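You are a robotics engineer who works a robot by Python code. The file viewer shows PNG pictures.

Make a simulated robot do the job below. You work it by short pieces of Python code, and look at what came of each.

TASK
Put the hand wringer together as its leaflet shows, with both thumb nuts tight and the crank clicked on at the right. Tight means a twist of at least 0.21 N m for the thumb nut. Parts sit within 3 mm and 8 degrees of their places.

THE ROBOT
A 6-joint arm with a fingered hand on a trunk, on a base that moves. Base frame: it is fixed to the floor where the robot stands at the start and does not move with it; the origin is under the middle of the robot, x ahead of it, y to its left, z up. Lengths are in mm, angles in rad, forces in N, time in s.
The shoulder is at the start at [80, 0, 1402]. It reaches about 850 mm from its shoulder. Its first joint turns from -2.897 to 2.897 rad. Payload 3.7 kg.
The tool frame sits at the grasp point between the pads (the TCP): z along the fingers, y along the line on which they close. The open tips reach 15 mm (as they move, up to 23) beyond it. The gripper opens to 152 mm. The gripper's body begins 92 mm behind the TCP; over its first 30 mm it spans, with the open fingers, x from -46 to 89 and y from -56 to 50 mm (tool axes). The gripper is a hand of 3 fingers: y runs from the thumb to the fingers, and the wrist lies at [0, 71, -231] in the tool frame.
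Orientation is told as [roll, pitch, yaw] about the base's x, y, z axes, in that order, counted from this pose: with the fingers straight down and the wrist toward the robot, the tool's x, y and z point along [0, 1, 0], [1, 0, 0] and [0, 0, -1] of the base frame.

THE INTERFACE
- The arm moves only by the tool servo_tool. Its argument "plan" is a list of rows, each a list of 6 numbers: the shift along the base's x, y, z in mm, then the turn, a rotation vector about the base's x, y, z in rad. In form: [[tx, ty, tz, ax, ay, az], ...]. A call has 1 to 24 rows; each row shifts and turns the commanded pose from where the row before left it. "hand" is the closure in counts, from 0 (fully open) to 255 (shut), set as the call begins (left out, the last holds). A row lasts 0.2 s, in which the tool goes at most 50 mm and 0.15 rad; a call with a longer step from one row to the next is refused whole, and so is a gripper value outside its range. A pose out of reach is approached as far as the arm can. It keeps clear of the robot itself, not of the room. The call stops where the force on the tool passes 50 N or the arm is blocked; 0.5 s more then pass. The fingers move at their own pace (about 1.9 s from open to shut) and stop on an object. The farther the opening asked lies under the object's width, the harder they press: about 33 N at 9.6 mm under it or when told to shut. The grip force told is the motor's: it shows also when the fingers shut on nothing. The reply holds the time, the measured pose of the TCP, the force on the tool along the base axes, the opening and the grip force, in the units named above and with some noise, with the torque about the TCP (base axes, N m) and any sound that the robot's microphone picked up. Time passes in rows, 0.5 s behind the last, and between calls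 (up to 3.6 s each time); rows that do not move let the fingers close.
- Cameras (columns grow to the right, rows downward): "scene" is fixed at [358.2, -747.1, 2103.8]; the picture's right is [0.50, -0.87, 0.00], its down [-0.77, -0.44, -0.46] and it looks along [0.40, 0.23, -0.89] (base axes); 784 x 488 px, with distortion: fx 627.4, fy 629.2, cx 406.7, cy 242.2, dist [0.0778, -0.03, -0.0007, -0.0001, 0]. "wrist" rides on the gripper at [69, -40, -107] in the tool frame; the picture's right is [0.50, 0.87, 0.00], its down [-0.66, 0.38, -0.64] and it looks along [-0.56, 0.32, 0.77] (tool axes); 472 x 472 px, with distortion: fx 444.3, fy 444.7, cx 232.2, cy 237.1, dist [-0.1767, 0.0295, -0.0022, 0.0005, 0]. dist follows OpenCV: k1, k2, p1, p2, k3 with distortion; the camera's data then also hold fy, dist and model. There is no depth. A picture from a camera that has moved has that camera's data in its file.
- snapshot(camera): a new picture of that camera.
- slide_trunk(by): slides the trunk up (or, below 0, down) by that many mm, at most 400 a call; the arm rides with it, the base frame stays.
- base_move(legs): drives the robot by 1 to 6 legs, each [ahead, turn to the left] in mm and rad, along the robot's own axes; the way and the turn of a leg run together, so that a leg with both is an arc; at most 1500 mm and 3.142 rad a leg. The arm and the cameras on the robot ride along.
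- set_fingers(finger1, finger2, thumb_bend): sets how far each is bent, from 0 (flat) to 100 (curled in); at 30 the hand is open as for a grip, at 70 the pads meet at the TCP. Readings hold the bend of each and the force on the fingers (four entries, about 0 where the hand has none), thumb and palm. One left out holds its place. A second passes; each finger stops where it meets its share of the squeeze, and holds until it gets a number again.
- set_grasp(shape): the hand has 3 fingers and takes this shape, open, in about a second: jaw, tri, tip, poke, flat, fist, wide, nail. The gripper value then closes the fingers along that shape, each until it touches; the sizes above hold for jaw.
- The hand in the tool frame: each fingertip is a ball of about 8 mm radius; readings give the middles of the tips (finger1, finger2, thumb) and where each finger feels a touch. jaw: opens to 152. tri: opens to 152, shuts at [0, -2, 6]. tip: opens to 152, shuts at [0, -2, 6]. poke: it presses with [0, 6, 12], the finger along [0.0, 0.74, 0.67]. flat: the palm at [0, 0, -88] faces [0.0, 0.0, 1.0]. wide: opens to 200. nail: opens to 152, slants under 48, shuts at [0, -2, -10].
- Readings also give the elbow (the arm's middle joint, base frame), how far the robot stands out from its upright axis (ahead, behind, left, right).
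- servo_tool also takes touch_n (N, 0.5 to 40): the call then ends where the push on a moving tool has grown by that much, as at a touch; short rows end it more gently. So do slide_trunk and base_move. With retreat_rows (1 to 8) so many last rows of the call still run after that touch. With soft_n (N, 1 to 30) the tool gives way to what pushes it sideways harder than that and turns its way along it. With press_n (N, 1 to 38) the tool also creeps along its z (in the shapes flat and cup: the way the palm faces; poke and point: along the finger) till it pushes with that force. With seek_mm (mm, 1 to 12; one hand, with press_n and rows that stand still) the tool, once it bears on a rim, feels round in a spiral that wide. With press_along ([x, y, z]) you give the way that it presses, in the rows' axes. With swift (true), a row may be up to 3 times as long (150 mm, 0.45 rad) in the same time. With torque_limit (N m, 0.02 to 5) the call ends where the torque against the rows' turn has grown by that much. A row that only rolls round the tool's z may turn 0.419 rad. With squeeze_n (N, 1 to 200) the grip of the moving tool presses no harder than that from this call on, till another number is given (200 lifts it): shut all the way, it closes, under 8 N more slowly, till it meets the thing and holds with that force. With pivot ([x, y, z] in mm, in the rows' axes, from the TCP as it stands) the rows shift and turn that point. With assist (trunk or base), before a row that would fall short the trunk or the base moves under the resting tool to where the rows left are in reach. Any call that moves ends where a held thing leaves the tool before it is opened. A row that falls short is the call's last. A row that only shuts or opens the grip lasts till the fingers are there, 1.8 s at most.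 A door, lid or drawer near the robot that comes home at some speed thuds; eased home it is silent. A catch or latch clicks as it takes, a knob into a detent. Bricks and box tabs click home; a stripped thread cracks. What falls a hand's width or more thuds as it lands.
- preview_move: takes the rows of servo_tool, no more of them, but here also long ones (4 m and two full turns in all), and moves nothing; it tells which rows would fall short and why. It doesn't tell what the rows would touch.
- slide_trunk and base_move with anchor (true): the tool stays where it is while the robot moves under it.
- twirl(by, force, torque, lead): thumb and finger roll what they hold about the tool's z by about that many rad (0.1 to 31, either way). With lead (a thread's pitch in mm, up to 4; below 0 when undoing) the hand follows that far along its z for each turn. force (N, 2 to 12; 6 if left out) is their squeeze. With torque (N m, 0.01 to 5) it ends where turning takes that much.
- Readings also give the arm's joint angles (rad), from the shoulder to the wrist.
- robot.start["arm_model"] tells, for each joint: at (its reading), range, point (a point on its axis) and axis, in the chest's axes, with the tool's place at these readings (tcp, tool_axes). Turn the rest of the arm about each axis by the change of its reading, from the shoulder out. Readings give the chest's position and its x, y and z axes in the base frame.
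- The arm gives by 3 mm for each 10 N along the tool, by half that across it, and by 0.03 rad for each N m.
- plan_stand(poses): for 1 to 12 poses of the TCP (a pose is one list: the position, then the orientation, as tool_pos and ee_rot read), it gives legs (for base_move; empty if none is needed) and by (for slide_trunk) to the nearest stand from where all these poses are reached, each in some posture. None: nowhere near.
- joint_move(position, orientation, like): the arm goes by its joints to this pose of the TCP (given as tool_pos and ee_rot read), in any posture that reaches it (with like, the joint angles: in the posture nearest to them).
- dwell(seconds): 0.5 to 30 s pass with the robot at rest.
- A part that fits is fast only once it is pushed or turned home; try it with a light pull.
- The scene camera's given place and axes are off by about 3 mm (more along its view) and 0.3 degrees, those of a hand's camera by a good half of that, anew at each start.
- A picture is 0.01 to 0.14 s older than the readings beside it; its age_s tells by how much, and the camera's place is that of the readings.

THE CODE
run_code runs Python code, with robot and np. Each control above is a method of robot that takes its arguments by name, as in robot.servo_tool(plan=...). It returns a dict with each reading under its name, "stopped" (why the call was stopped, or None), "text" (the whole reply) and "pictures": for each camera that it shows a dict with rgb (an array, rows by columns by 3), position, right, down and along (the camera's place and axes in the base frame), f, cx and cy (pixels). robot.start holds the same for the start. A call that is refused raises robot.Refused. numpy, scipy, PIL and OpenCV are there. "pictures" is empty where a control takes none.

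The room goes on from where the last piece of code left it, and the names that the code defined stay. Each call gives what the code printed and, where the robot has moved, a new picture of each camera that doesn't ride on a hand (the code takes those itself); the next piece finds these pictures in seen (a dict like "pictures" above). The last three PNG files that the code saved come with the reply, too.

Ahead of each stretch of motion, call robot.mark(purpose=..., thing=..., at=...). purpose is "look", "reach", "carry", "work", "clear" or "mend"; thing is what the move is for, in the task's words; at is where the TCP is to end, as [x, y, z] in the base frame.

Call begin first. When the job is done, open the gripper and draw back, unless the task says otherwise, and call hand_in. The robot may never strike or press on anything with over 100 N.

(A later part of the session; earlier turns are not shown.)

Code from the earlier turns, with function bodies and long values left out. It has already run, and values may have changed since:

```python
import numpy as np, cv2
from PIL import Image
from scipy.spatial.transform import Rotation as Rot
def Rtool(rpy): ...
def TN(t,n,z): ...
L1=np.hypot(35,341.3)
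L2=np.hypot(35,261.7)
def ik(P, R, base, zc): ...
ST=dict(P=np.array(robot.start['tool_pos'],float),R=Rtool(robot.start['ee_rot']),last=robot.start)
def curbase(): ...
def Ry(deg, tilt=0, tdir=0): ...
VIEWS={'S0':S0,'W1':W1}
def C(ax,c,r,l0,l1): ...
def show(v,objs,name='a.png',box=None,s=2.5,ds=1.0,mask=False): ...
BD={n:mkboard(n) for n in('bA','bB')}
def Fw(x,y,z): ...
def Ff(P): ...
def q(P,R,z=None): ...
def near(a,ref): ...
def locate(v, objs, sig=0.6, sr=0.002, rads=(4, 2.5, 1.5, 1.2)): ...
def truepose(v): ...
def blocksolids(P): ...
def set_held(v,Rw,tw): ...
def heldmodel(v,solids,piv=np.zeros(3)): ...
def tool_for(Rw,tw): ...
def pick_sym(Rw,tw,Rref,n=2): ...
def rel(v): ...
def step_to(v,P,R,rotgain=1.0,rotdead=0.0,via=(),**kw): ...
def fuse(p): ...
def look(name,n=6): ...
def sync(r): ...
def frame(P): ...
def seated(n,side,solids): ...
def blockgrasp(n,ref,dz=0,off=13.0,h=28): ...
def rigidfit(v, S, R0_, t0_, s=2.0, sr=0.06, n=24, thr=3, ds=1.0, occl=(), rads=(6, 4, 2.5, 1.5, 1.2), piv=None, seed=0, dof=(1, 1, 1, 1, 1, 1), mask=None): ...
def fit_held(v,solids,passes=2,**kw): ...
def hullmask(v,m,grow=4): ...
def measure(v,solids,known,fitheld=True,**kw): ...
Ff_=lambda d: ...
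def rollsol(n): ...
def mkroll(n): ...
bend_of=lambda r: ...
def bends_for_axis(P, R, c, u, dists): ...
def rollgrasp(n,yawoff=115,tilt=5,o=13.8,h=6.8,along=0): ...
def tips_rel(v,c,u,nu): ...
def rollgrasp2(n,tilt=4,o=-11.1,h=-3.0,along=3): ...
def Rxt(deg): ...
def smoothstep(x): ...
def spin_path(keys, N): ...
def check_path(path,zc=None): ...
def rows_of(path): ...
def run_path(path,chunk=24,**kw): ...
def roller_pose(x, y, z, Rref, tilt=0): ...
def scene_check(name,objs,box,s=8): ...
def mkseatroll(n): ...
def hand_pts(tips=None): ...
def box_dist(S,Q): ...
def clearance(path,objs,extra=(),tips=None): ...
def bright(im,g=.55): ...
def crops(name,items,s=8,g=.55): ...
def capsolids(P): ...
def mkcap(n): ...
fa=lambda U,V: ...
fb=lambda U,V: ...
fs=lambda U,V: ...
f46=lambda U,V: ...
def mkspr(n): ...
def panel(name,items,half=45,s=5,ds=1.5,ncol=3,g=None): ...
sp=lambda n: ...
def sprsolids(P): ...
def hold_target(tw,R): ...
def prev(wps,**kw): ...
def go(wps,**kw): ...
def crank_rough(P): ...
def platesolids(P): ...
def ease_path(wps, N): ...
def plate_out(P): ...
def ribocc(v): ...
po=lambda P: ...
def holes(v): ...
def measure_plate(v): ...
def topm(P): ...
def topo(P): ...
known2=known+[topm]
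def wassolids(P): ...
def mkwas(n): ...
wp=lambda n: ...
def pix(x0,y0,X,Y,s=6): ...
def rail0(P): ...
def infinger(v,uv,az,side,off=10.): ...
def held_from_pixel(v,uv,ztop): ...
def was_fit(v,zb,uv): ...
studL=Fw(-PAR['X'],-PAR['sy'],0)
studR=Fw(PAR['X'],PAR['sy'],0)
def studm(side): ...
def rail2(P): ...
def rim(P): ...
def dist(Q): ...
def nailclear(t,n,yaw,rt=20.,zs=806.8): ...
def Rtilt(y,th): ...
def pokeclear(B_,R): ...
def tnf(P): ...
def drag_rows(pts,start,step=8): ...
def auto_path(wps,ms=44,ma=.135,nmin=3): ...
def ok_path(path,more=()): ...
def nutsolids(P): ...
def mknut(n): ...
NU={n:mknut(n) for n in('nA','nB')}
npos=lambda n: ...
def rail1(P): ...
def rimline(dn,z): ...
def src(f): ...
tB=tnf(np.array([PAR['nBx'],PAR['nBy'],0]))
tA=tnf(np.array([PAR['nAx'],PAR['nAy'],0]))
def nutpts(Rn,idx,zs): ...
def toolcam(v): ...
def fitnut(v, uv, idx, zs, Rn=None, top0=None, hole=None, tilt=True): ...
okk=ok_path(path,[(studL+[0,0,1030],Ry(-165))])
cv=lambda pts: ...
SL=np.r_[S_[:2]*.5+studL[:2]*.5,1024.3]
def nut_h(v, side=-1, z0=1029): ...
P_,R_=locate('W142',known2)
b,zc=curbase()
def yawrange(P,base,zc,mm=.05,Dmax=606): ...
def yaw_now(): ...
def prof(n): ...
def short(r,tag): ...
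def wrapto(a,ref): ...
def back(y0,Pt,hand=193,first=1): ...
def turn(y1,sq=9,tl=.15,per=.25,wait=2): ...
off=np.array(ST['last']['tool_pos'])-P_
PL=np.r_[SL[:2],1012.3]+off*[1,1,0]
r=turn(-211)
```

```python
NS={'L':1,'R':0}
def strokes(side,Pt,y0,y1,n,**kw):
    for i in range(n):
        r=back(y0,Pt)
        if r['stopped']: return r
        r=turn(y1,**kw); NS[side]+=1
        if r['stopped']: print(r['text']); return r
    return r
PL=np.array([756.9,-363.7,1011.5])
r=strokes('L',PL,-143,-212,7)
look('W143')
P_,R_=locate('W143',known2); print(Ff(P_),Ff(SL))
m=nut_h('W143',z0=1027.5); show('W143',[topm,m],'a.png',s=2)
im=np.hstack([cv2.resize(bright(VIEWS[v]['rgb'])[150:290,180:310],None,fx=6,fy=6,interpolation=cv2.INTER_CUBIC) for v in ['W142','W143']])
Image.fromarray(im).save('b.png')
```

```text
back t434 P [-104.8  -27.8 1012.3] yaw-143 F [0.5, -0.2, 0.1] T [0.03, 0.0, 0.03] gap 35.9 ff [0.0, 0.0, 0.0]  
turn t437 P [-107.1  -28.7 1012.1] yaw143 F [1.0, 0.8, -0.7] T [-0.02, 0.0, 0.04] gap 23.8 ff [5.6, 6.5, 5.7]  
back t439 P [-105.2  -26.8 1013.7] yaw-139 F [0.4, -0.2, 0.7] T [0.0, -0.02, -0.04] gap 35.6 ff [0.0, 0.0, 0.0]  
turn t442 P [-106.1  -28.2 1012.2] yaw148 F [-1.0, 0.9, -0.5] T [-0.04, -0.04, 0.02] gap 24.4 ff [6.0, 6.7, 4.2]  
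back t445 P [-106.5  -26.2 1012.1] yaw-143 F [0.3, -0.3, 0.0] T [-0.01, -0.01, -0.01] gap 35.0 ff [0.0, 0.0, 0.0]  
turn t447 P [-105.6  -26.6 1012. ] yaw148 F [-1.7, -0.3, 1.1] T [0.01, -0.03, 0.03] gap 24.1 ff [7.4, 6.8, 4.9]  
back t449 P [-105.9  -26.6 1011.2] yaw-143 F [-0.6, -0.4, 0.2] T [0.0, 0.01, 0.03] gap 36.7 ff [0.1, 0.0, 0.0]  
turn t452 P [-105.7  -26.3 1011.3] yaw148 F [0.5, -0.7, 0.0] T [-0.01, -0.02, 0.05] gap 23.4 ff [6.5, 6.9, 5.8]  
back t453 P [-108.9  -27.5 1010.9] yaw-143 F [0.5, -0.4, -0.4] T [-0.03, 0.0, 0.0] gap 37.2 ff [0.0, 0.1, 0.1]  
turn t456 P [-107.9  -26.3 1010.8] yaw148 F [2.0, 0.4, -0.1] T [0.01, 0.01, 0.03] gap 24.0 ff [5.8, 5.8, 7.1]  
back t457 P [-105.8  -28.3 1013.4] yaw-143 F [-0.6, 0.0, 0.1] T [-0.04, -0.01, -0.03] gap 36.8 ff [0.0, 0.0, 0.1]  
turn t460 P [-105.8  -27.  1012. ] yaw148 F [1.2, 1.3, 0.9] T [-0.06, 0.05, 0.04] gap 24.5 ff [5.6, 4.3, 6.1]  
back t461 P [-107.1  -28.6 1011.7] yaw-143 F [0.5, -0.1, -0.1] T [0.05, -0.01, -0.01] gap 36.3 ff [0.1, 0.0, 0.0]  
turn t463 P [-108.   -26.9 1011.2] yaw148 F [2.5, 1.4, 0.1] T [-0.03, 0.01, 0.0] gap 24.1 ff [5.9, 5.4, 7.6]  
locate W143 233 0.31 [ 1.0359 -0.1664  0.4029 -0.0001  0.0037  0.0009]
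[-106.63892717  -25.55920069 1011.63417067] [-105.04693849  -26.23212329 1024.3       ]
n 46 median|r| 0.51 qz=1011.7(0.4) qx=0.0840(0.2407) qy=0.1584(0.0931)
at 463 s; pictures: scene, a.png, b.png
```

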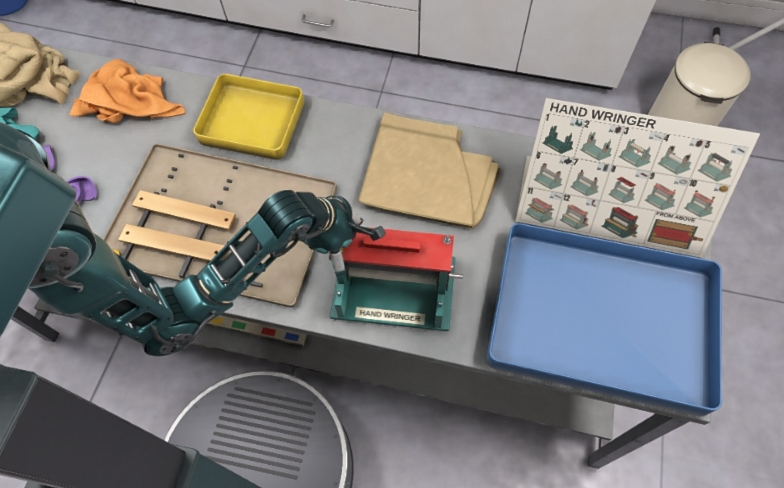

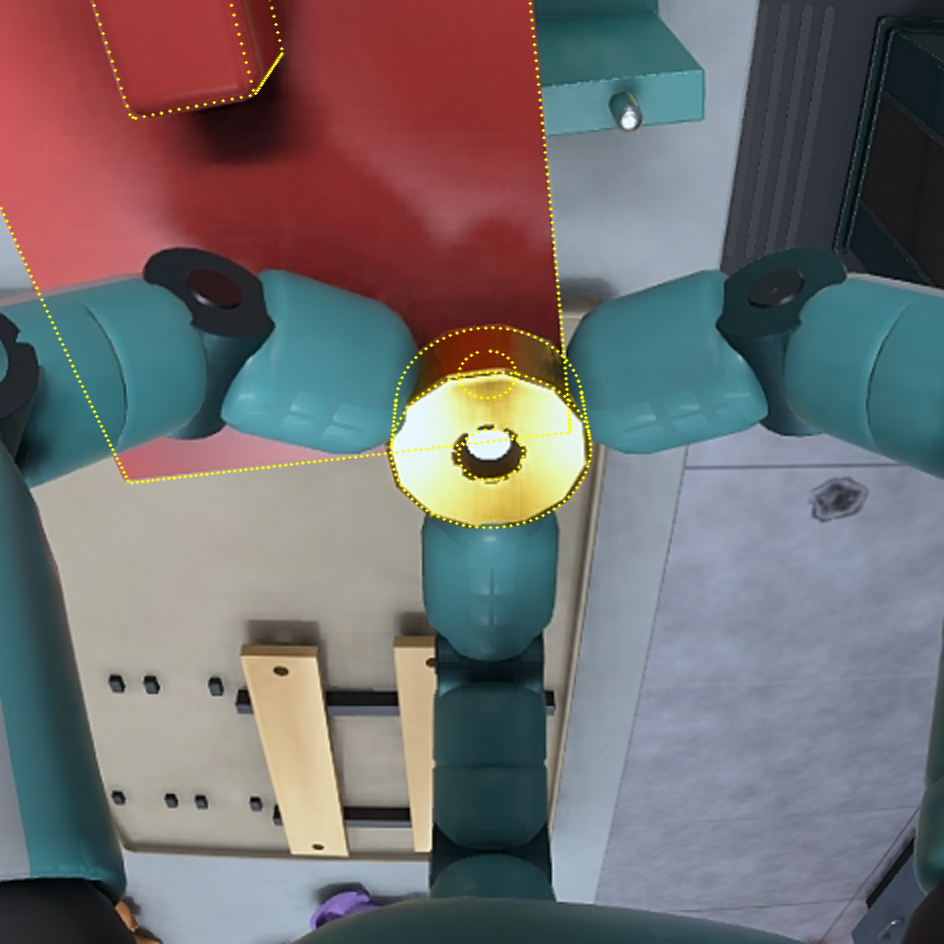

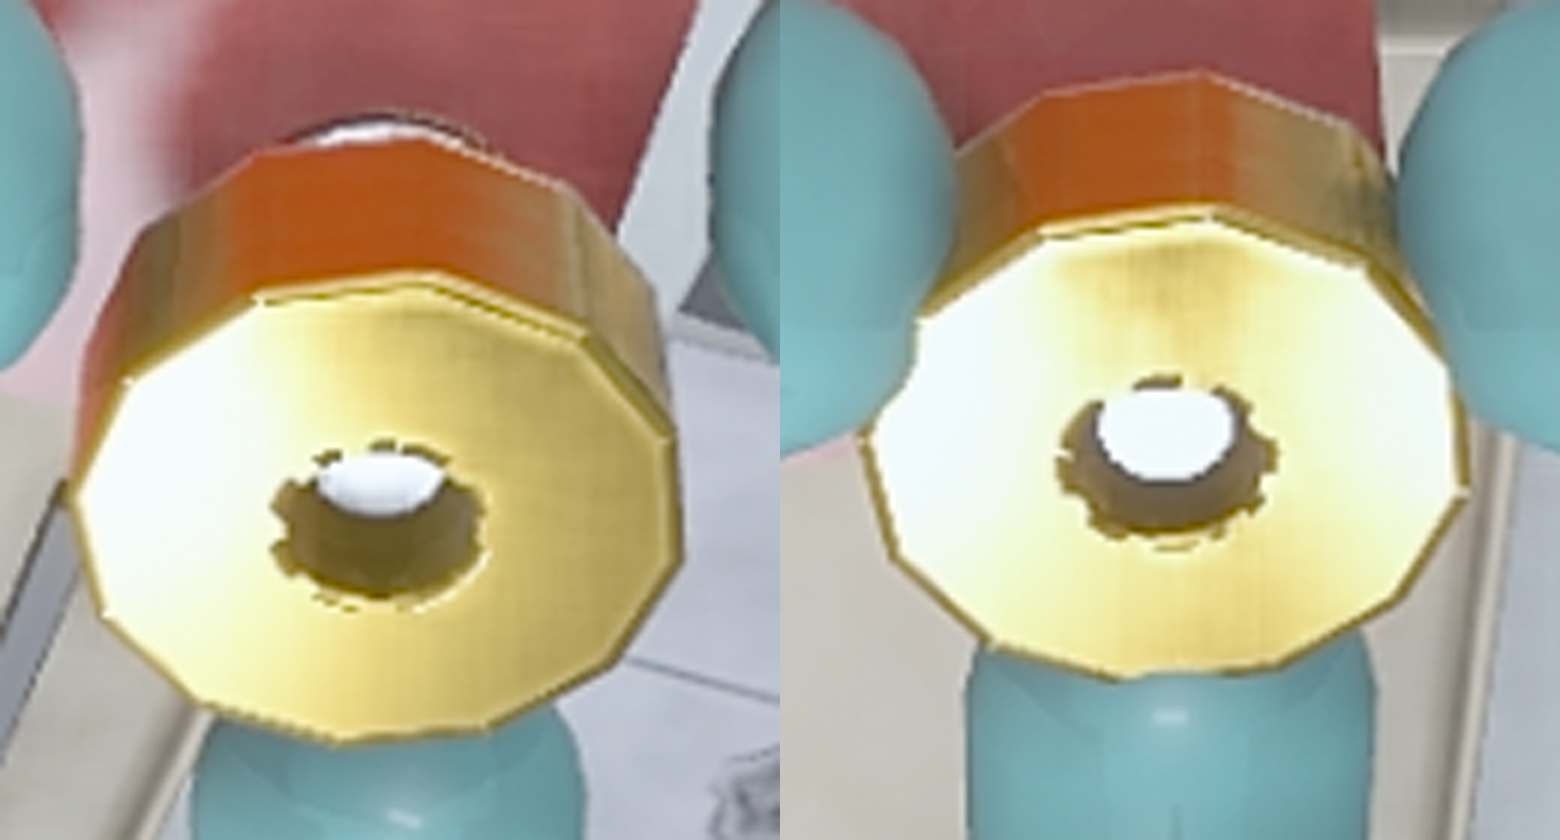

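```python
def stroke2(side,deg,d=np.zeros(3),backdeg=None,sq=9,tl=.13,per=.25,hand=193):
    da=np.radians(deg if backdeg is None else backdeg); n=max(2,int(np.ceil(abs(da)/.3)))
    r=robot.servo_tool(plan=[[*d,0,0,0]]+[[0,0,0,0,0,da*k] for k in prof(n)],hand=hand); sync(r); short(r,'back')
    if r['stopped']: return r
    da=-np.radians(deg); n=max(2,int(np.ceil(abs(da)/per)))
    r=robot.servo_tool(plan=[[0]*6]*2+[[0,0,0,0,0,da*k] for k in prof(n)],hand=255,squeeze_n=sq,torque_limit=tl); sync(r); short(r,'turn'); NS[side]+=1
    return r
d=Fw(1.0,-0.2,0.3)-Fw(0,0,0)
for i in range(10):
    r=stroke2('L',68,d if i==0 else np.zeros(3))
    if r['stopped'] or abs(r['ft_torque'][2])>.1: print(r['text']); break
look('W144')
P_,R_=locate('W144',known2); print(Ff(P_),Ff(SL))
m=nut_h('W144',z0=1025.5); show('W144',[topm,m],'a.png',s=2)
im=np.hstack([cv2.resize(bright(VIEWS[v]['rgb'])[150:290,180:310],None,fx=6,fy=6,interpolation=cv2.INTER_CUBIC) for v in ['W143','W144']])
Image.fromarray(im).save('b.png')
```

```text
back t465 P [-107.2  -28.7 1012.4] yaw-143 F [-0.2, 0.3, -0.6] T [-0.01, -0.01, 0.02] gap 36.5 ff [0.1, 0.0, 0.0]  
turn t467 P [-107.7  -27.8 1012.6] yaw148 F [0.2, 4.1, 0.0] T [-0.02, 0.02, -0.01] gap 24.2 ff [5.7, 7.0, 6.6]  
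back t470 P [-105.9  -26.8 1012.2] yaw-143 F [-0.7, -0.3, -0.5] T [0.01, 0.01, -0.04] gap 36.5 ff [0.0, 0.0, 0.0]  
turn t472 P [-106.5  -28.2 1012.2] yaw148 F [2.7, 2.1, -0.6] T [-0.03, 0.03, 0.0] gap 22.3 ff [6.1, 6.1, 6.5]  
back t474 P [-105.5  -28.3 1013.2] yaw-143 F [-0.5, 0.7, 0.2] T [0.03, 0.0, 0.01] gap 36.1 ff [0.0, 0.0, 0.0]  
turn t476 P [-108.4  -28.1 1012.2] yaw148 F [1.3, 1.9, -0.1] T [-0.05, -0.02, 0.04] gap 23.3 ff [5.1, 5.9, 4.6]  
back t479 P [-107.1  -29.8 1012.9] yaw-143 F [-0.1, 0.8, -0.1] T [-0.01, 0.0, -0.04] gap 36.1 ff [0.0, 0.0, 0.1]  
turn t481 P [-106.9  -28.  1012.5] yaw148 F [2.8, 0.1, 0.5] T [0.01, 0.0, 0.0] gap 24.1 ff [8.7, 6.3, 6.8]  
back t484 P [-106.9  -28.2 1011.9] yaw-143 F [-0.3, -0.4, -0.9] T [-0.01, -0.02, -0.03] gap 36.3 ff [0.0, 0.1, 0.0]  
turn t486 P [-108.2  -27.3 1011.3] yaw148 F [2.7, 4.3, -0.1] T [-0.02, 0.0, 0.04] gap 23.3 ff [6.6, 6.8, 9.0]  
back t489 P [-106.5  -29.9 1012.4] yaw-143 F [-0.1, -0.9, -0.9] T [-0.01, -0.02, -0.02] gap 36.0 ff [0.1, 0.0, 0.1]  
turn t491 P [-107.8  -27.1 1012.1] yaw148 F [0.6, 2.7, -0.9] T [-0.04, 0.0, 0.0] gap 23.7 ff [6.1, 5.5, 5.8]  
back t494 P [-107.1  -29.  1011.3] yaw-143 F [-1.1, 0.0, -0.1] T [0.02, 0.03, 0.01] gap 36.3 ff [0.0, 0.0, 0.0]  
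turn t496 P [-106.4  -28.  1012.4] yaw148 F [2.6, 0.1, 0.1] T [0.01, 0.03, 0.03] gap 23.0 ff [6.9, 6.3, 7.2]  
back t499 P [-105.9  -29.8 1012.9] yaw-143 F [0.3, 0.1, 0.6] T [0.02, 0.01, 0.01] gap 35.9 ff [0.0, 0.0, 0.0]  
turn t501 P [-107.8  -28.3 1012.4] yaw148 F [-0.5, 1.6, 1.1] T [-0.04, 0.0, 0.02] gap 23.0 ff [5.6, 5.7, 4.6]  
back t503 P [-106.2  -28.3 1013.1] yaw-143 F [0.5, -0.7, 0.7] T [0.02, 0.03, 0.01] gap 36.6 ff [0.0, 0.0, 0.0]  
turn t506 P [-106.7  -28.2 1012.2] yaw148 F [1.0, 1.6, -0.1] T [-0.01, 0.02, 0.01] gap 24.9 ff [3.7, 5.0, 3.5]  
back t508 P [-107.   -29.3 1012.6] yaw-143 F [-0.2, 0.6, 0.8] T [-0.01, -0.03, -0.03] gap 36.2 ff [0.0, 0.0, 0.0]  
turn t510 P [-108.2  -28.4 1011.8] yaw148 F [2.4, 0.7, -0.3] T [-0.03, 0.02, 0.05] gap 23.8 ff [4.9, 5.0, 4.3]  
locate W144 248 0.24 [ 0.9081  0.9357 -0.3358 -0.0012  0.0001 -0.0011]
[-106.4481191   -26.53659503 1011.84563383] [-105.04693849  -26.23212329 1024.3       ]
n 47 median|r| 0.55 qz=1009.5(0.4) qx=0.0896(0.2535) qy=-0.0363(0.0912)
at 510 s; pictures: scene, a.png, b.png
```

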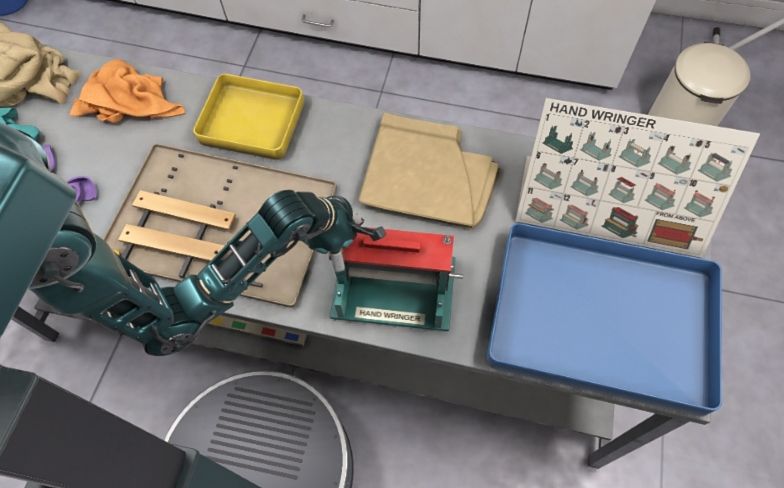

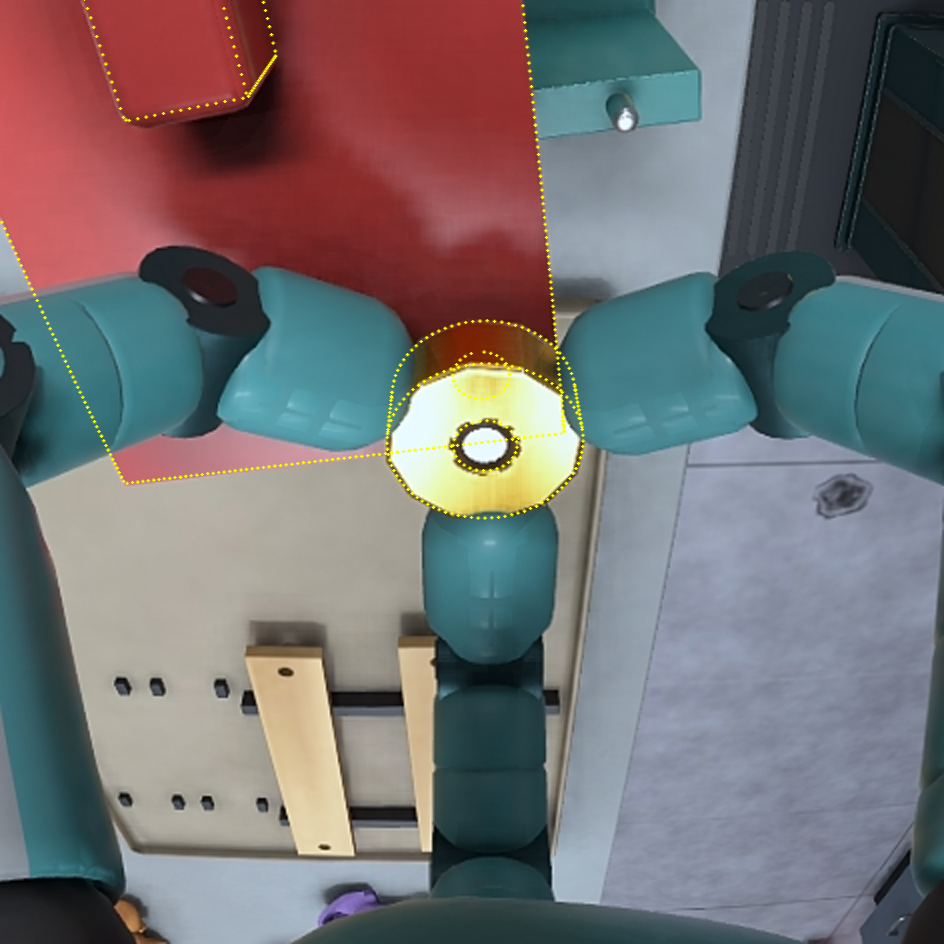

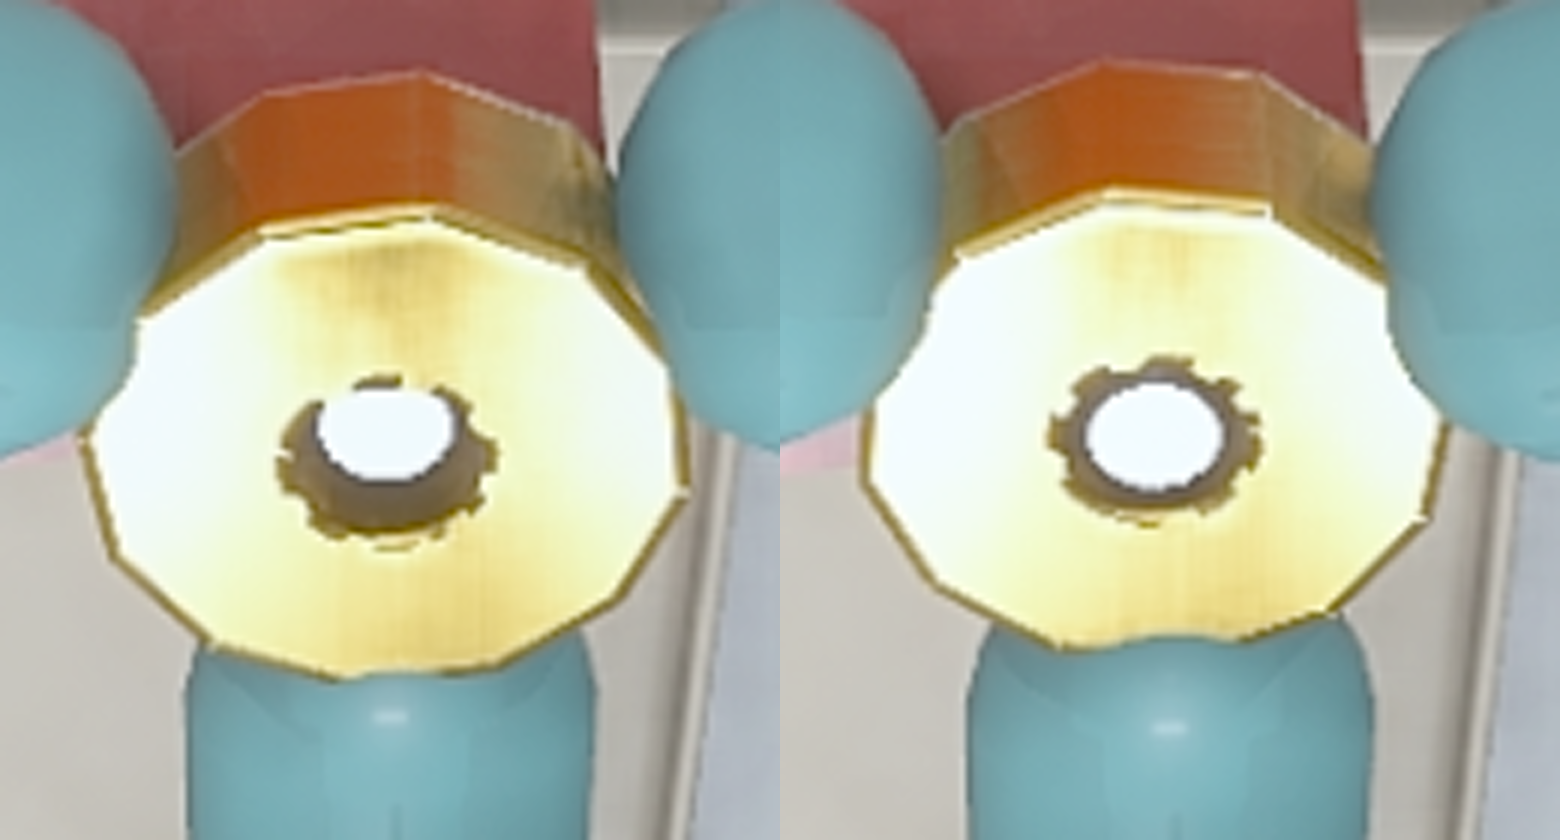

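```python
for i in range(5):
    r=stroke2('L',68,np.array([.9,.8,-1.5]) if i==0 else np.zeros(3))
    if r['stopped'] or abs(r['ft_torque'][2])>.09: print(r['text']); break
look('W145')
P_,R_=locate('W145',known2); print(Ff(P_),Ff(SL))
m=nut_h('W145',z0=1024.5); show('W145',[topm,m],'a.png',s=2)
im=np.hstack([cv2.resize(bright(VIEWS[v]['rgb'])[150:290,180:310],None,fx=6,fy=6,interpolation=cv2.INTER_CUBIC) for v in ['W144','W145']])
Image.fromarray(im).save('b.png')
```

```text
back t512 P [-105.6  -28.2 1012.1] yaw-143 F [-0.1, 0.3, 0.1] T [-0.02, 0.02, 0.02] gap 37.9 ff [0.1, 0.0, 0.0]  
turn t514 P [-106.2  -26.4 1009.7] yaw148 F [0.7, 0.1, 0.3] T [-0.03, -0.01, 0.12] gap 24.3 ff [6.1, 6.3, 5.9]  
clock: 514.2
tool_pos: [758.1, -363.9, 1009.7]
ee_rot: [-0.003, -0.005, 2.886]
ft_force: [0.7, 0.1, 0.3]
ft_torque: [-0.03, -0.01, 0.12]
finger_gap: 24.3
gripper_force: 9.2
shape: nail
bend: [70.0, 71.0, 55.0]
finger forces: [6.1, 6.3, 0.0, 0.0, 5.9, 0.0]
fingertips: [[17.2, 10.0, -11.0], [-15.2, 9.3, -11.6], [0.2, -20.8, -10.4]]
touch: [[11.7, 7.1, -10.9], [-10.9, 6.4, -11.0], [0.4, -15.2, -11.8]]
joint angles: [0.78, -0.007, 0.0, 2.136, 0.141, -1.449, 2.96]
elbow: [475.4, -238.0, 1133.7]
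joints allow a turn about the tool's z of: [0.0, -1.222]
trunk travel left (down, up): [-834.0, 6.0]
robot x, y, heading: [368.6, -244.6, 0.305]
stands out: [404.0, 268.0, 304.0, 340.0]
chest position: [370.1, -246.5, 1473.8]
chest axes: [[0.953, 0.303, 0.0], [-0.303, 0.953, -0.0001], [0.0, 0.0, 1.0]]
locate W145 231 0.22 [ 0.6598  0.0413 -0.3584  0.0007  0.0011 -0.0008]
[-105.5167484   -25.88462982 1010.14926727] [-105.04693849  -26.23212329 1024.3       ]
n 47 median|r| 0.5 qz=1008.4(0.4) qx=-0.0810(0.2533) qy=-0.1397(0.0872)
at 514 s; pictures: scene, a.png, b.png
```

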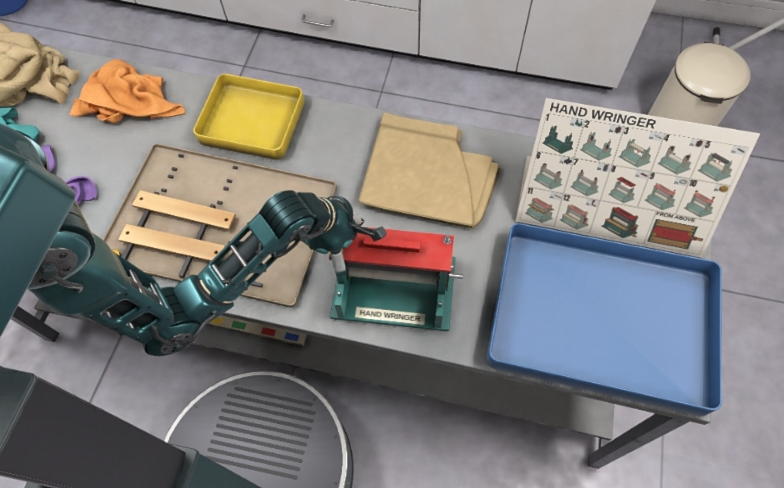

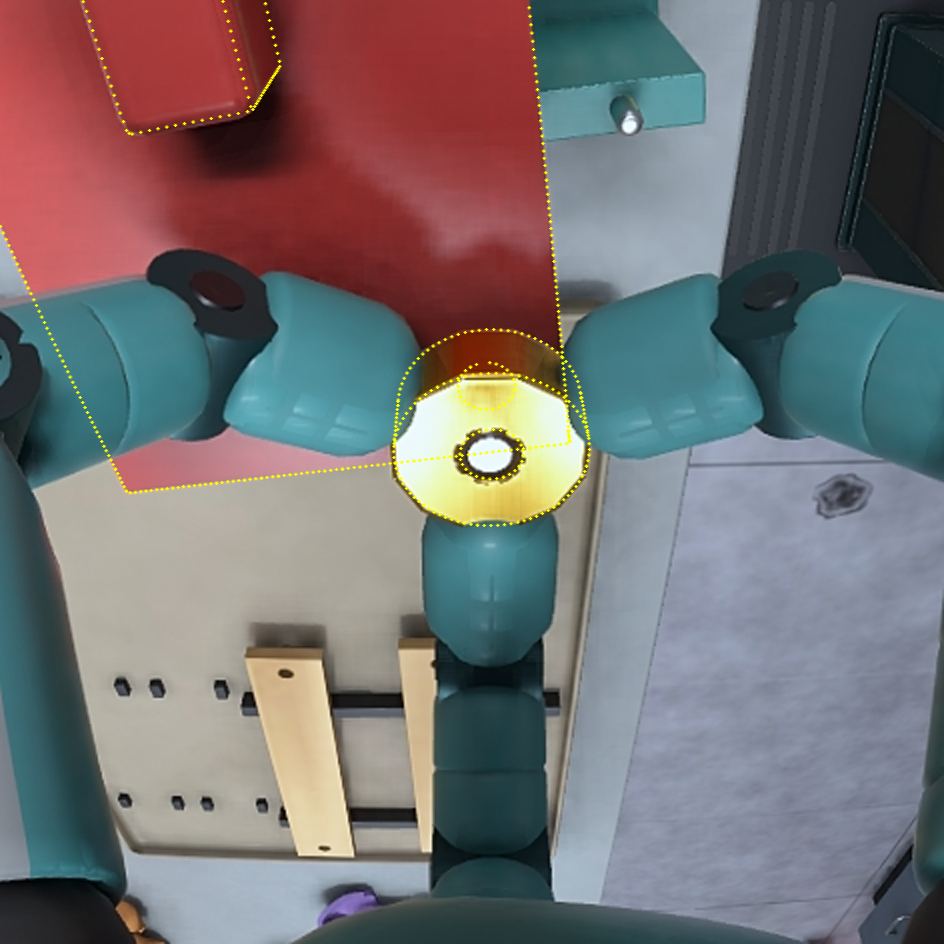

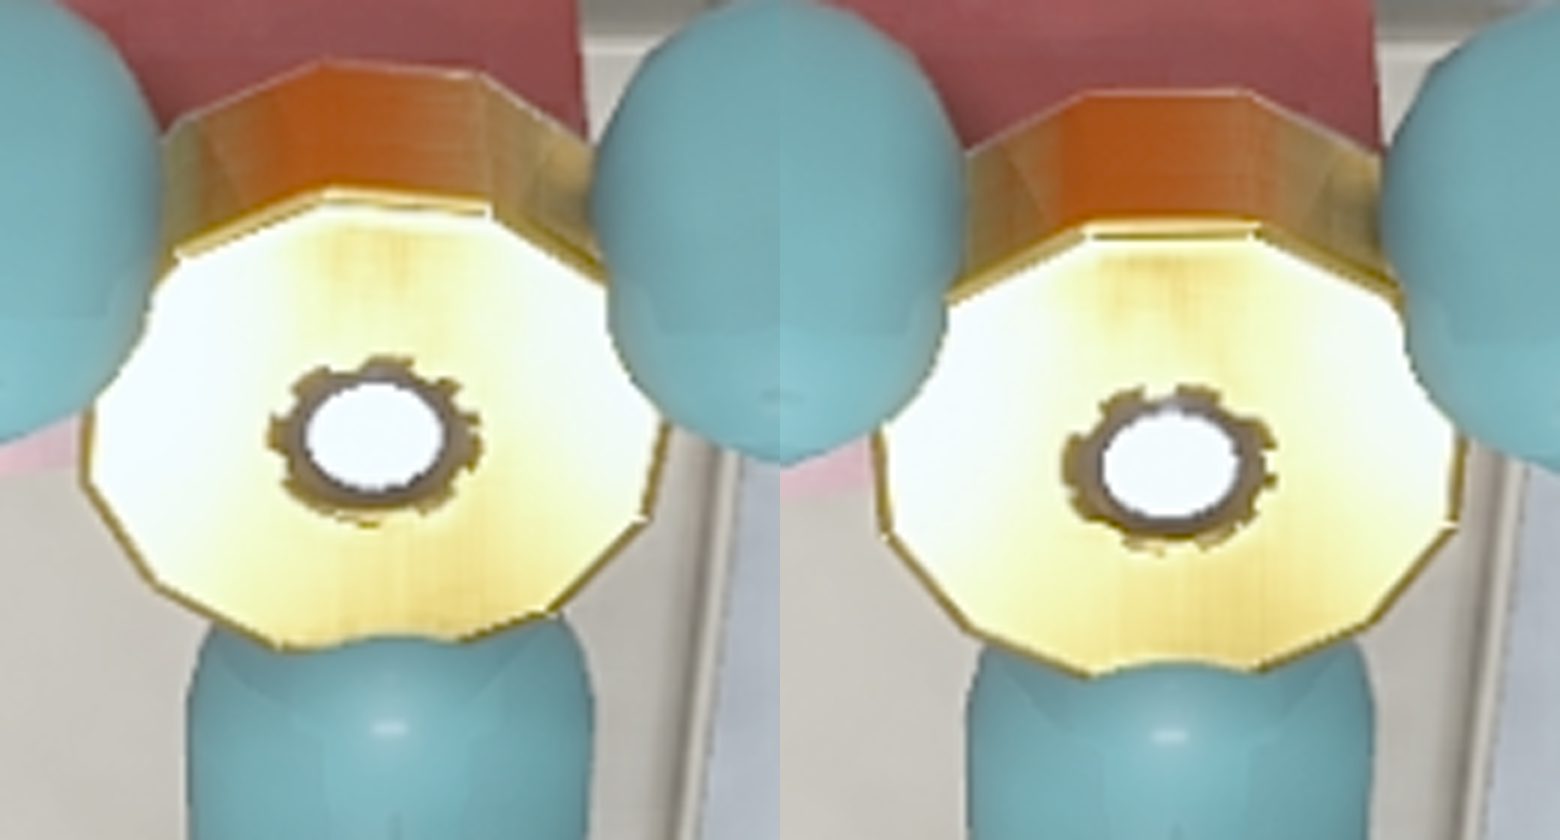

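```python
da=np.radians(55)
r=robot.servo_tool(plan=[[0,0,-0.5,0,0,0]]+[[0,0,0,0,0,da*k] for k in prof(4)],hand=193); sync(r); short(r,'back')
look('W146')
r=robot.servo_tool(plan=[[0]*6]*5+[[0,0,0,0,0,-0.05]]*18,hand=255,squeeze_n=26,torque_limit=0.29); sync(r); short(r,'turn'); print(r['text'])
look('W147')
im=np.hstack([cv2.resize(bright(VIEWS[v]['rgb'])[150:290,180:310],None,fx=6,fy=6,interpolation=cv2.INTER_CUBIC) for v in ['W146','W147']])
Image.fromarray(im).save('b.png')
```

```text
back t516 P [-106.   -26.  1010.2] yaw-156 F [-0.2, 0.0, -0.1] T [-0.03, -0.01, -0.02] gap 36.2 ff [0.0, 0.0, 0.1]  
turn t524 P [-105.5  -26.6 1008.2] yaw174 F [1.6, -2.1, -0.9] T [0.01, -0.02, 0.2] gap 22.6 ff [23.9, 22.0, 22.2] stopped in row 16: the torque grew by the amount asked; the commanded pose is now the measured one 
clock: 523.8
tool_pos: [758.1, -364.6, 1008.2]
ee_rot: [-0.002, -0.002, -2.941]
ft_force: [1.6, -2.1, -0.9]
ft_torque: [0.01, -0.02, 0.2]
finger_gap: 22.6
gripper_force: 26.1
shape: nail
bend: [71.0, 72.0, 56.0]
finger forces: [23.9, 22.0, 0.0, 0.1, 22.2, 0.0]
fingertips: [[17.3, 9.8, -10.4], [-15.4, 8.9, -11.0], [-0.2, -18.3, -11.3]]
touch: [[12.7, 8.3, -10.7], [-10.4, 5.7, -11.7], [1.5, -14.5, -11.2]]
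joint angles: [0.878, 0.031, 0.0, 2.086, 0.464, -1.576, 2.505]
elbow: [487.3, -247.7, 1134.3]
joints allow a turn about the tool's z of: [0.349, -0.698]
trunk travel left (down, up): [-834.0, 6.0]
robot x, y, heading: [368.6, -244.6, 0.305]
stands out: [410.0, 268.0, 304.0, 329.0]
chest position: [370.3, -247.5, 1472.8]
chest axes: [[0.9531, 0.3028, -0.0001], [-0.3028, 0.9531, 0.0006], [0.0003, -0.0005, 1.0]]
stopped in row 16: the torque grew by the amount asked; the commanded pose is now the measured one
at 524 s; pictures: scene, b.png
```

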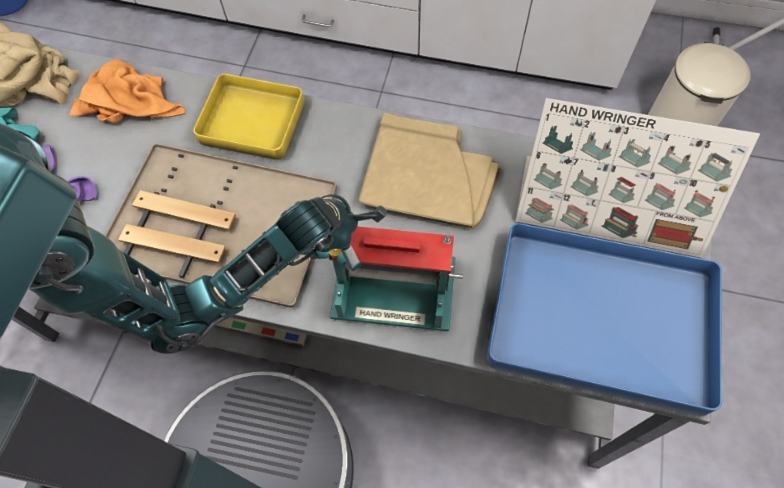

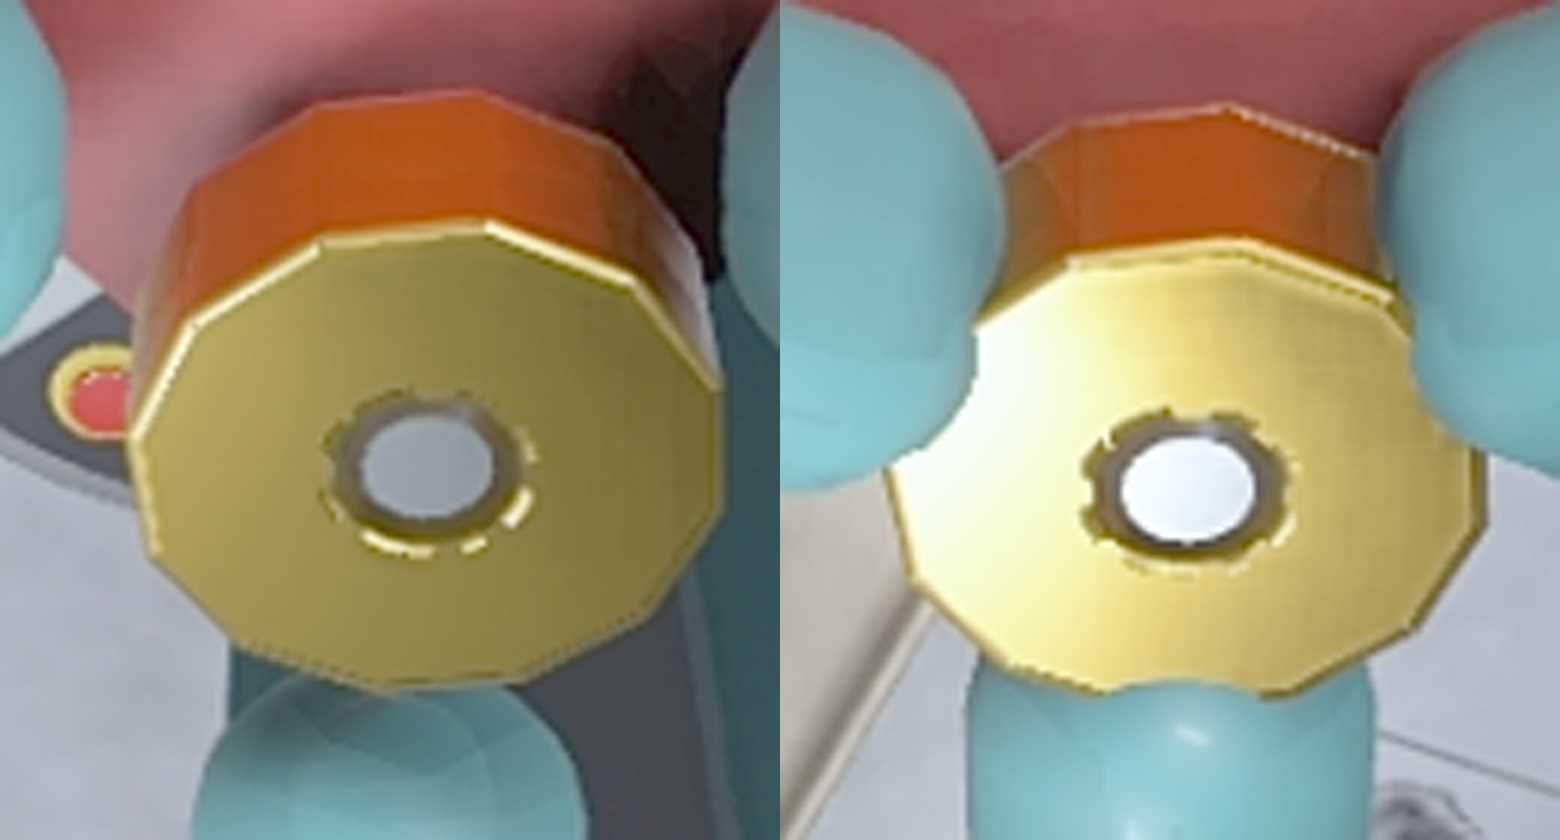

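```python
s=robot.snapshot(camera='wrist'); print({k:v for k,v in s.items() if k!='pictures'})
```

```text
{'stopped': None, 'text': 'taken', 'taken': ''}
at 524 s; pictures: none, as the robot has not moved
```

```python
r=robot.servo_tool(plan=[[0,0,0,0,0,-0.04]]*3,torque_limit=0.25); sync(r); short(r,'turn'); print(r['text'])
look('W148')
im=np.hstack([cv2.resize(bright(VIEWS[v]['rgb'])[150:290,180:310],None,fx=6,fy=6,interpolation=cv2.INTER_CUBIC) for v in ['W147','W148']])
Image.fromarray(im).save('b.png')
P_,R_=locate('W148',known2); show('W148',[topm,frame],'a.png',s=2)
```

```text
turn t525 P [-105.9  -27.  1008.3] yaw169 F [2.2, -1.4, -0.8] T [-0.04, 0.02, 0.32] gap 22.4 ff [23.3, 23.2, 25.4]  
clock: 524.9
tool_pos: [757.6, -364.4, 1008.3]
ee_rot: [-0.003, -0.003, -3.054]
ft_force: [2.2, -1.4, -0.8]
ft_torque: [-0.04, 0.02, 0.32]
finger_gap: 22.4
gripper_force: 26.3
shape: nail
bend: [71.0, 72.0, 56.0]
finger forces: [23.3, 23.2, 0.1, 0.1, 25.4, 0.0]
fingertips: [[17.3, 9.8, -10.4], [-15.4, 8.9, -11.0], [-0.2, -18.3, -11.3]]
touch: [[13.6, 7.0, -11.9], [-11.1, 5.0, -9.0], [1.3, -14.8, -11.3]]
joint angles: [0.86, 0.017, 0.0, 2.105, 0.396, -1.534, 2.609]
elbow: [480.9, -243.1, 1134.9]
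joints allow a turn about the tool's z of: [0.349, -0.873]
trunk travel left (down, up): [-834.0, 6.0]
robot x, y, heading: [368.6, -244.6, 0.305]
stands out: [410.0, 268.0, 304.0, 334.0]
chest position: [370.8, -247.4, 1472.7]
chest axes: [[0.953, 0.303, -0.0005], [-0.303, 0.953, 0.0006], [0.0006, -0.0004, 1.0]]
locate W148 155 0.19 [ 0.1185 -0.0493  0.2944  0.0029  0.0014 -0.0014]
at 525 s; pictures: scene, b.png, a.png
```

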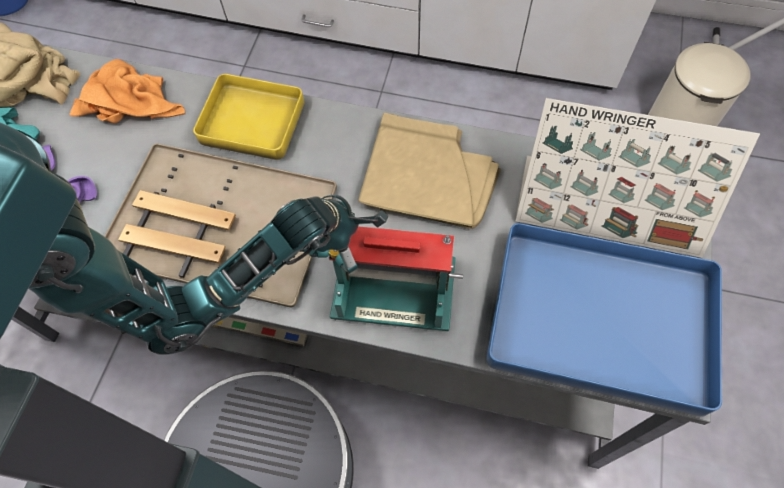

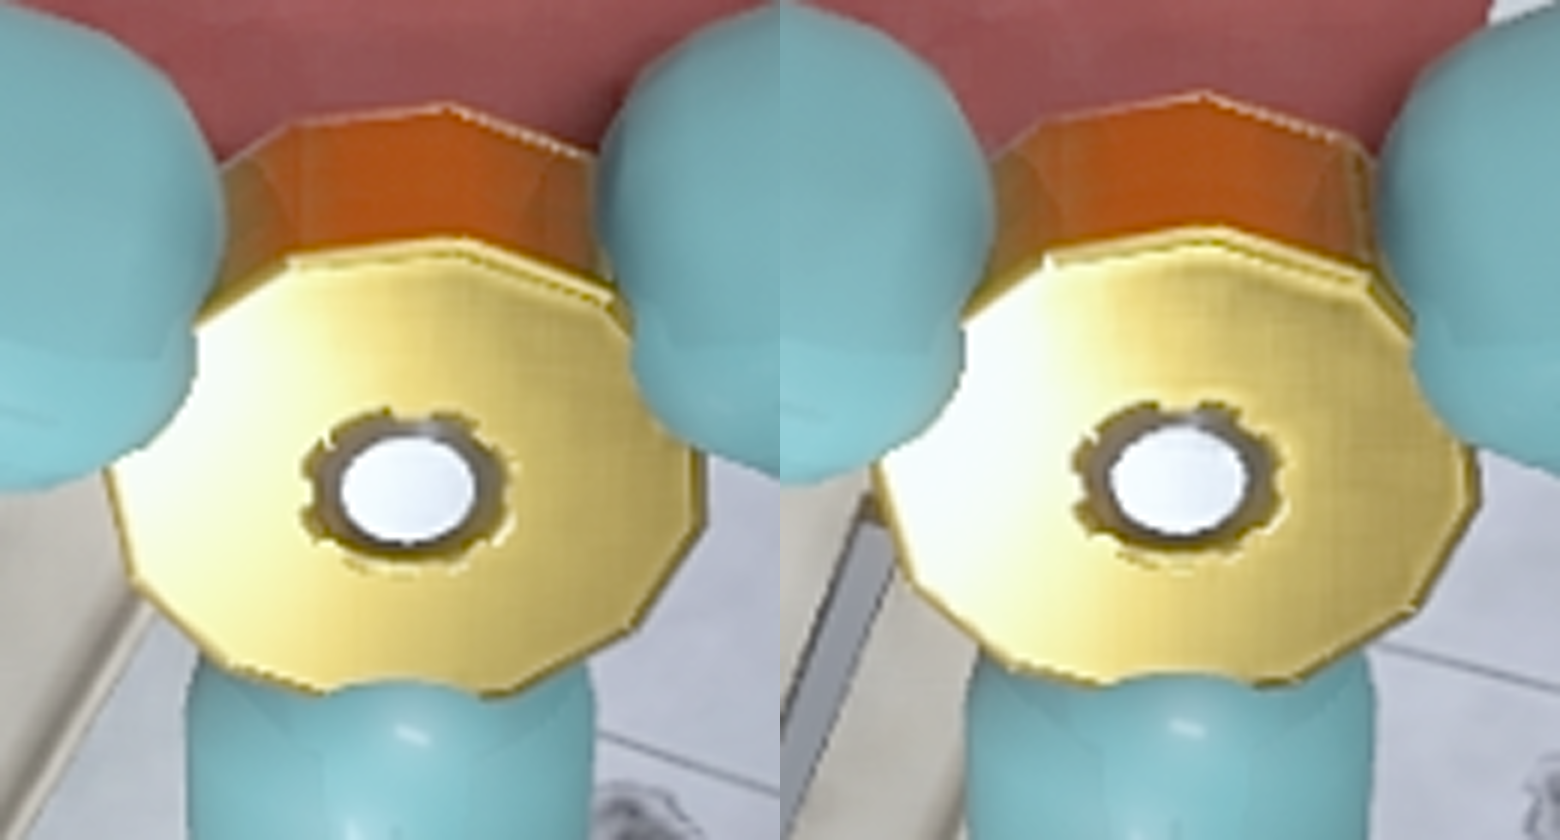

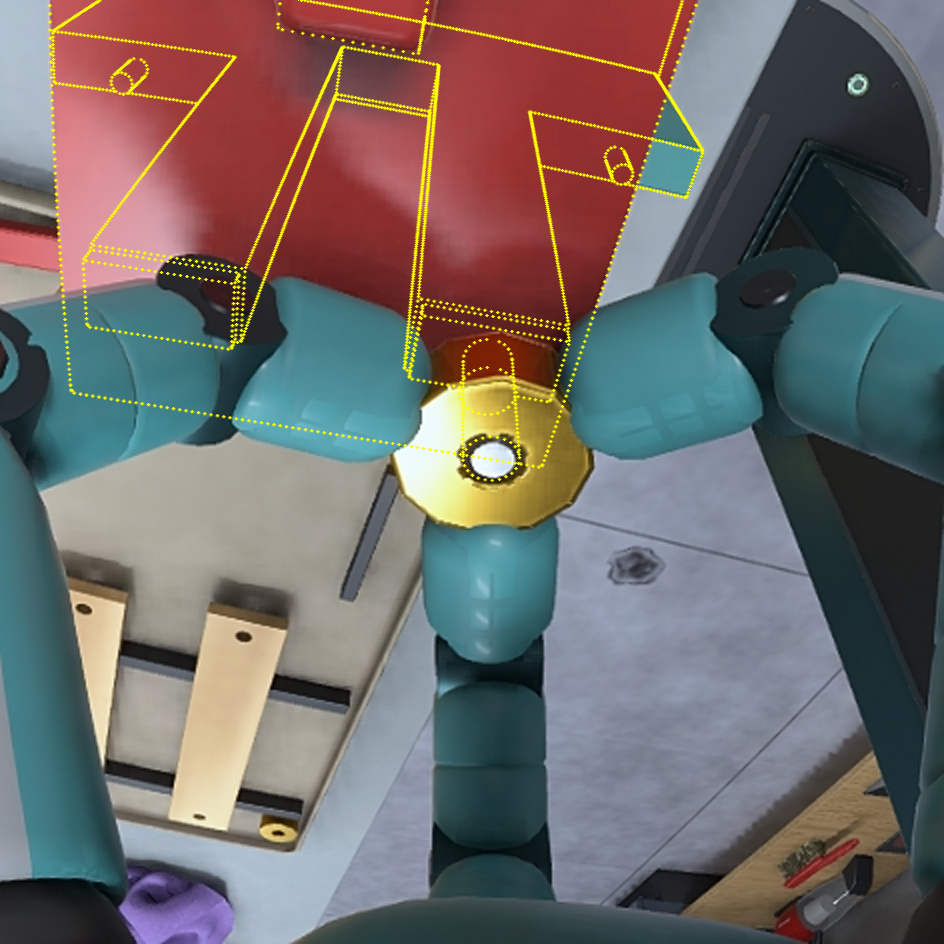

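```python
sync(ST['last']); P0=ST['P'].copy(); R0=ST['R'].copy()
wps=[(P0+[0,0,26],R0),(TN(520,610,1042),Ry(-184)),(TN(330,600,985),Ry(-150)),(TN(tA[0]+14,tA[1],892),Ry(-119)),(TN(tA[0],tA[1],850),Ry(-118))]
path=[(P0,R0)]+auto_path(wps); print(len(path))
okk=ok_path(path,[(TN(tA[0],tA[1],815),Ry(-118))]); print(okk)
def nutL(P): return [C(2,(0,0),13.7,0,15)],np.eye(3),studL+[0,0,1009.4]
clearance(path,known2+[nutL],tips=np.array([[23,13,-10],[-23,13,-10],[0,-26.5,-10]]))
if okk:
    robot.mark(purpose='reach',thing='thumb nut',at=TN(tA[0],tA[1],816).tolist())
    r=run_path(path,hand=195,squeeze_n=5)
    print(r['text'])
    look('W149')
    P_,R_=locate('W149',[BD['bB'],rail1,NU['nA']]); print(tnf(P_))
    show('W149',[BD['bB'],rail1,NU['nA']],'a.png',s=2)
```

```text
59
Traceback (most recent call last):
  File "code218", line 4, in <module>
    okk=ok_path(path,[(TN(tA[0],tA[1],815),Ry(-118))]); print(okk)
  File "code173", line 6, in ok_path
    t=robot.preview_move(plan=rows_of((path+list(more))[::1] if len(path)+len(more)<=24 else path[1::2]+path[-1:]+list(more)))['text']
      ~~~~~~~~~~~~~~~~~~^^^^^^^^^^^^^^^^^^^^^^^^^^^^^^^^^^^^^^^^^^^^^^^^^^^^^^^^^^^^^^^^^^^^^^^^^^^^^^^^^^^^^^^^^^^^^^^^^^^^^^
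Refused: the rows must be a list of 1 to 24 entries
at 525 s; pictures: none, as the robot has not moved
```

```python
print(tA,tB,P0,tnf(P0)); print([tnf(w[0]).round() for w in wps])
rows=np.array(rows_of(ease_path(wps,20))); print(np.c_[np.linalg.norm(rows[:,:3],axis=1),np.linalg.norm(rows[:,3:],axis=1)].round(2).T)
```

```text
[ 50.1 591.2   0. ] [152.8 592.6   0. ] [ 758.64921344 -364.99344569 1008.25551759] [ 576.2  613.8 1008.3]
[array([ 576.,  614., 1034.]), array([ 520.,  610., 1042.]), array([330., 600., 985.]), array([ 64., 591., 892.]), array([ 50., 591., 850.])]
[[19.84  7.01  1.75  2.67  3.65  4.88  6.25  7.69  9.19 10.74 12.48 43.31 75.7  77.63 75.31 81.77 74.9  46.95 33.4  17.8 ]
 [ 0.    0.01  0.09  0.22  0.32  0.39  0.42  0.43  0.41  0.36  0.24  0.21  0.19  0.17  0.17  0.17  0.14  0.06  0.02  0.  ]]
at 525 s; pictures: none, as the robot has not moved
```

```python
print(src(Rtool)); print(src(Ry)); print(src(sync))
import dis,types
used=set()
def names(co):
    s=set(i.argval for i in dis.get_instructions(co) if i.opname=='LOAD_GLOBAL')
    for k in co.co_consts:
        if isinstance(k,types.CodeType): s|=names(k)
    return s
for k,f in list(globals().items()):
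    if isinstance(f,types.FunctionType) and f.__code__.co_filename.startswith('code'): used|=names(f.__code__)
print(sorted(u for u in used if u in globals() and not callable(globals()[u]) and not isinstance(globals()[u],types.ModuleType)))
```

```text
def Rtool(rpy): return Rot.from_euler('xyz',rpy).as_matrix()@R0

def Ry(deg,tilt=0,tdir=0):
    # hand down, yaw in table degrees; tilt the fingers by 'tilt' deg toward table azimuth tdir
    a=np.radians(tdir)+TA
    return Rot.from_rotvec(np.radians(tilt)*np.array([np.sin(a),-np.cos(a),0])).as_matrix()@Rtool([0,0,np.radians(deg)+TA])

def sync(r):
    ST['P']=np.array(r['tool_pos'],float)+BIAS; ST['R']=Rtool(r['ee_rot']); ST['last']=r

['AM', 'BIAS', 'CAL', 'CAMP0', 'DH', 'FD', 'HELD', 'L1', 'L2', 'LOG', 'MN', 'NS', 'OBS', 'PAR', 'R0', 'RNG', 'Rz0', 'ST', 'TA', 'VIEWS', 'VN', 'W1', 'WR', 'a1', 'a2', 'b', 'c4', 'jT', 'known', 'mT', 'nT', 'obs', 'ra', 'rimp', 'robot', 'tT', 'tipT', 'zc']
at 525 s; pictures: none, as the robot has not moved
```

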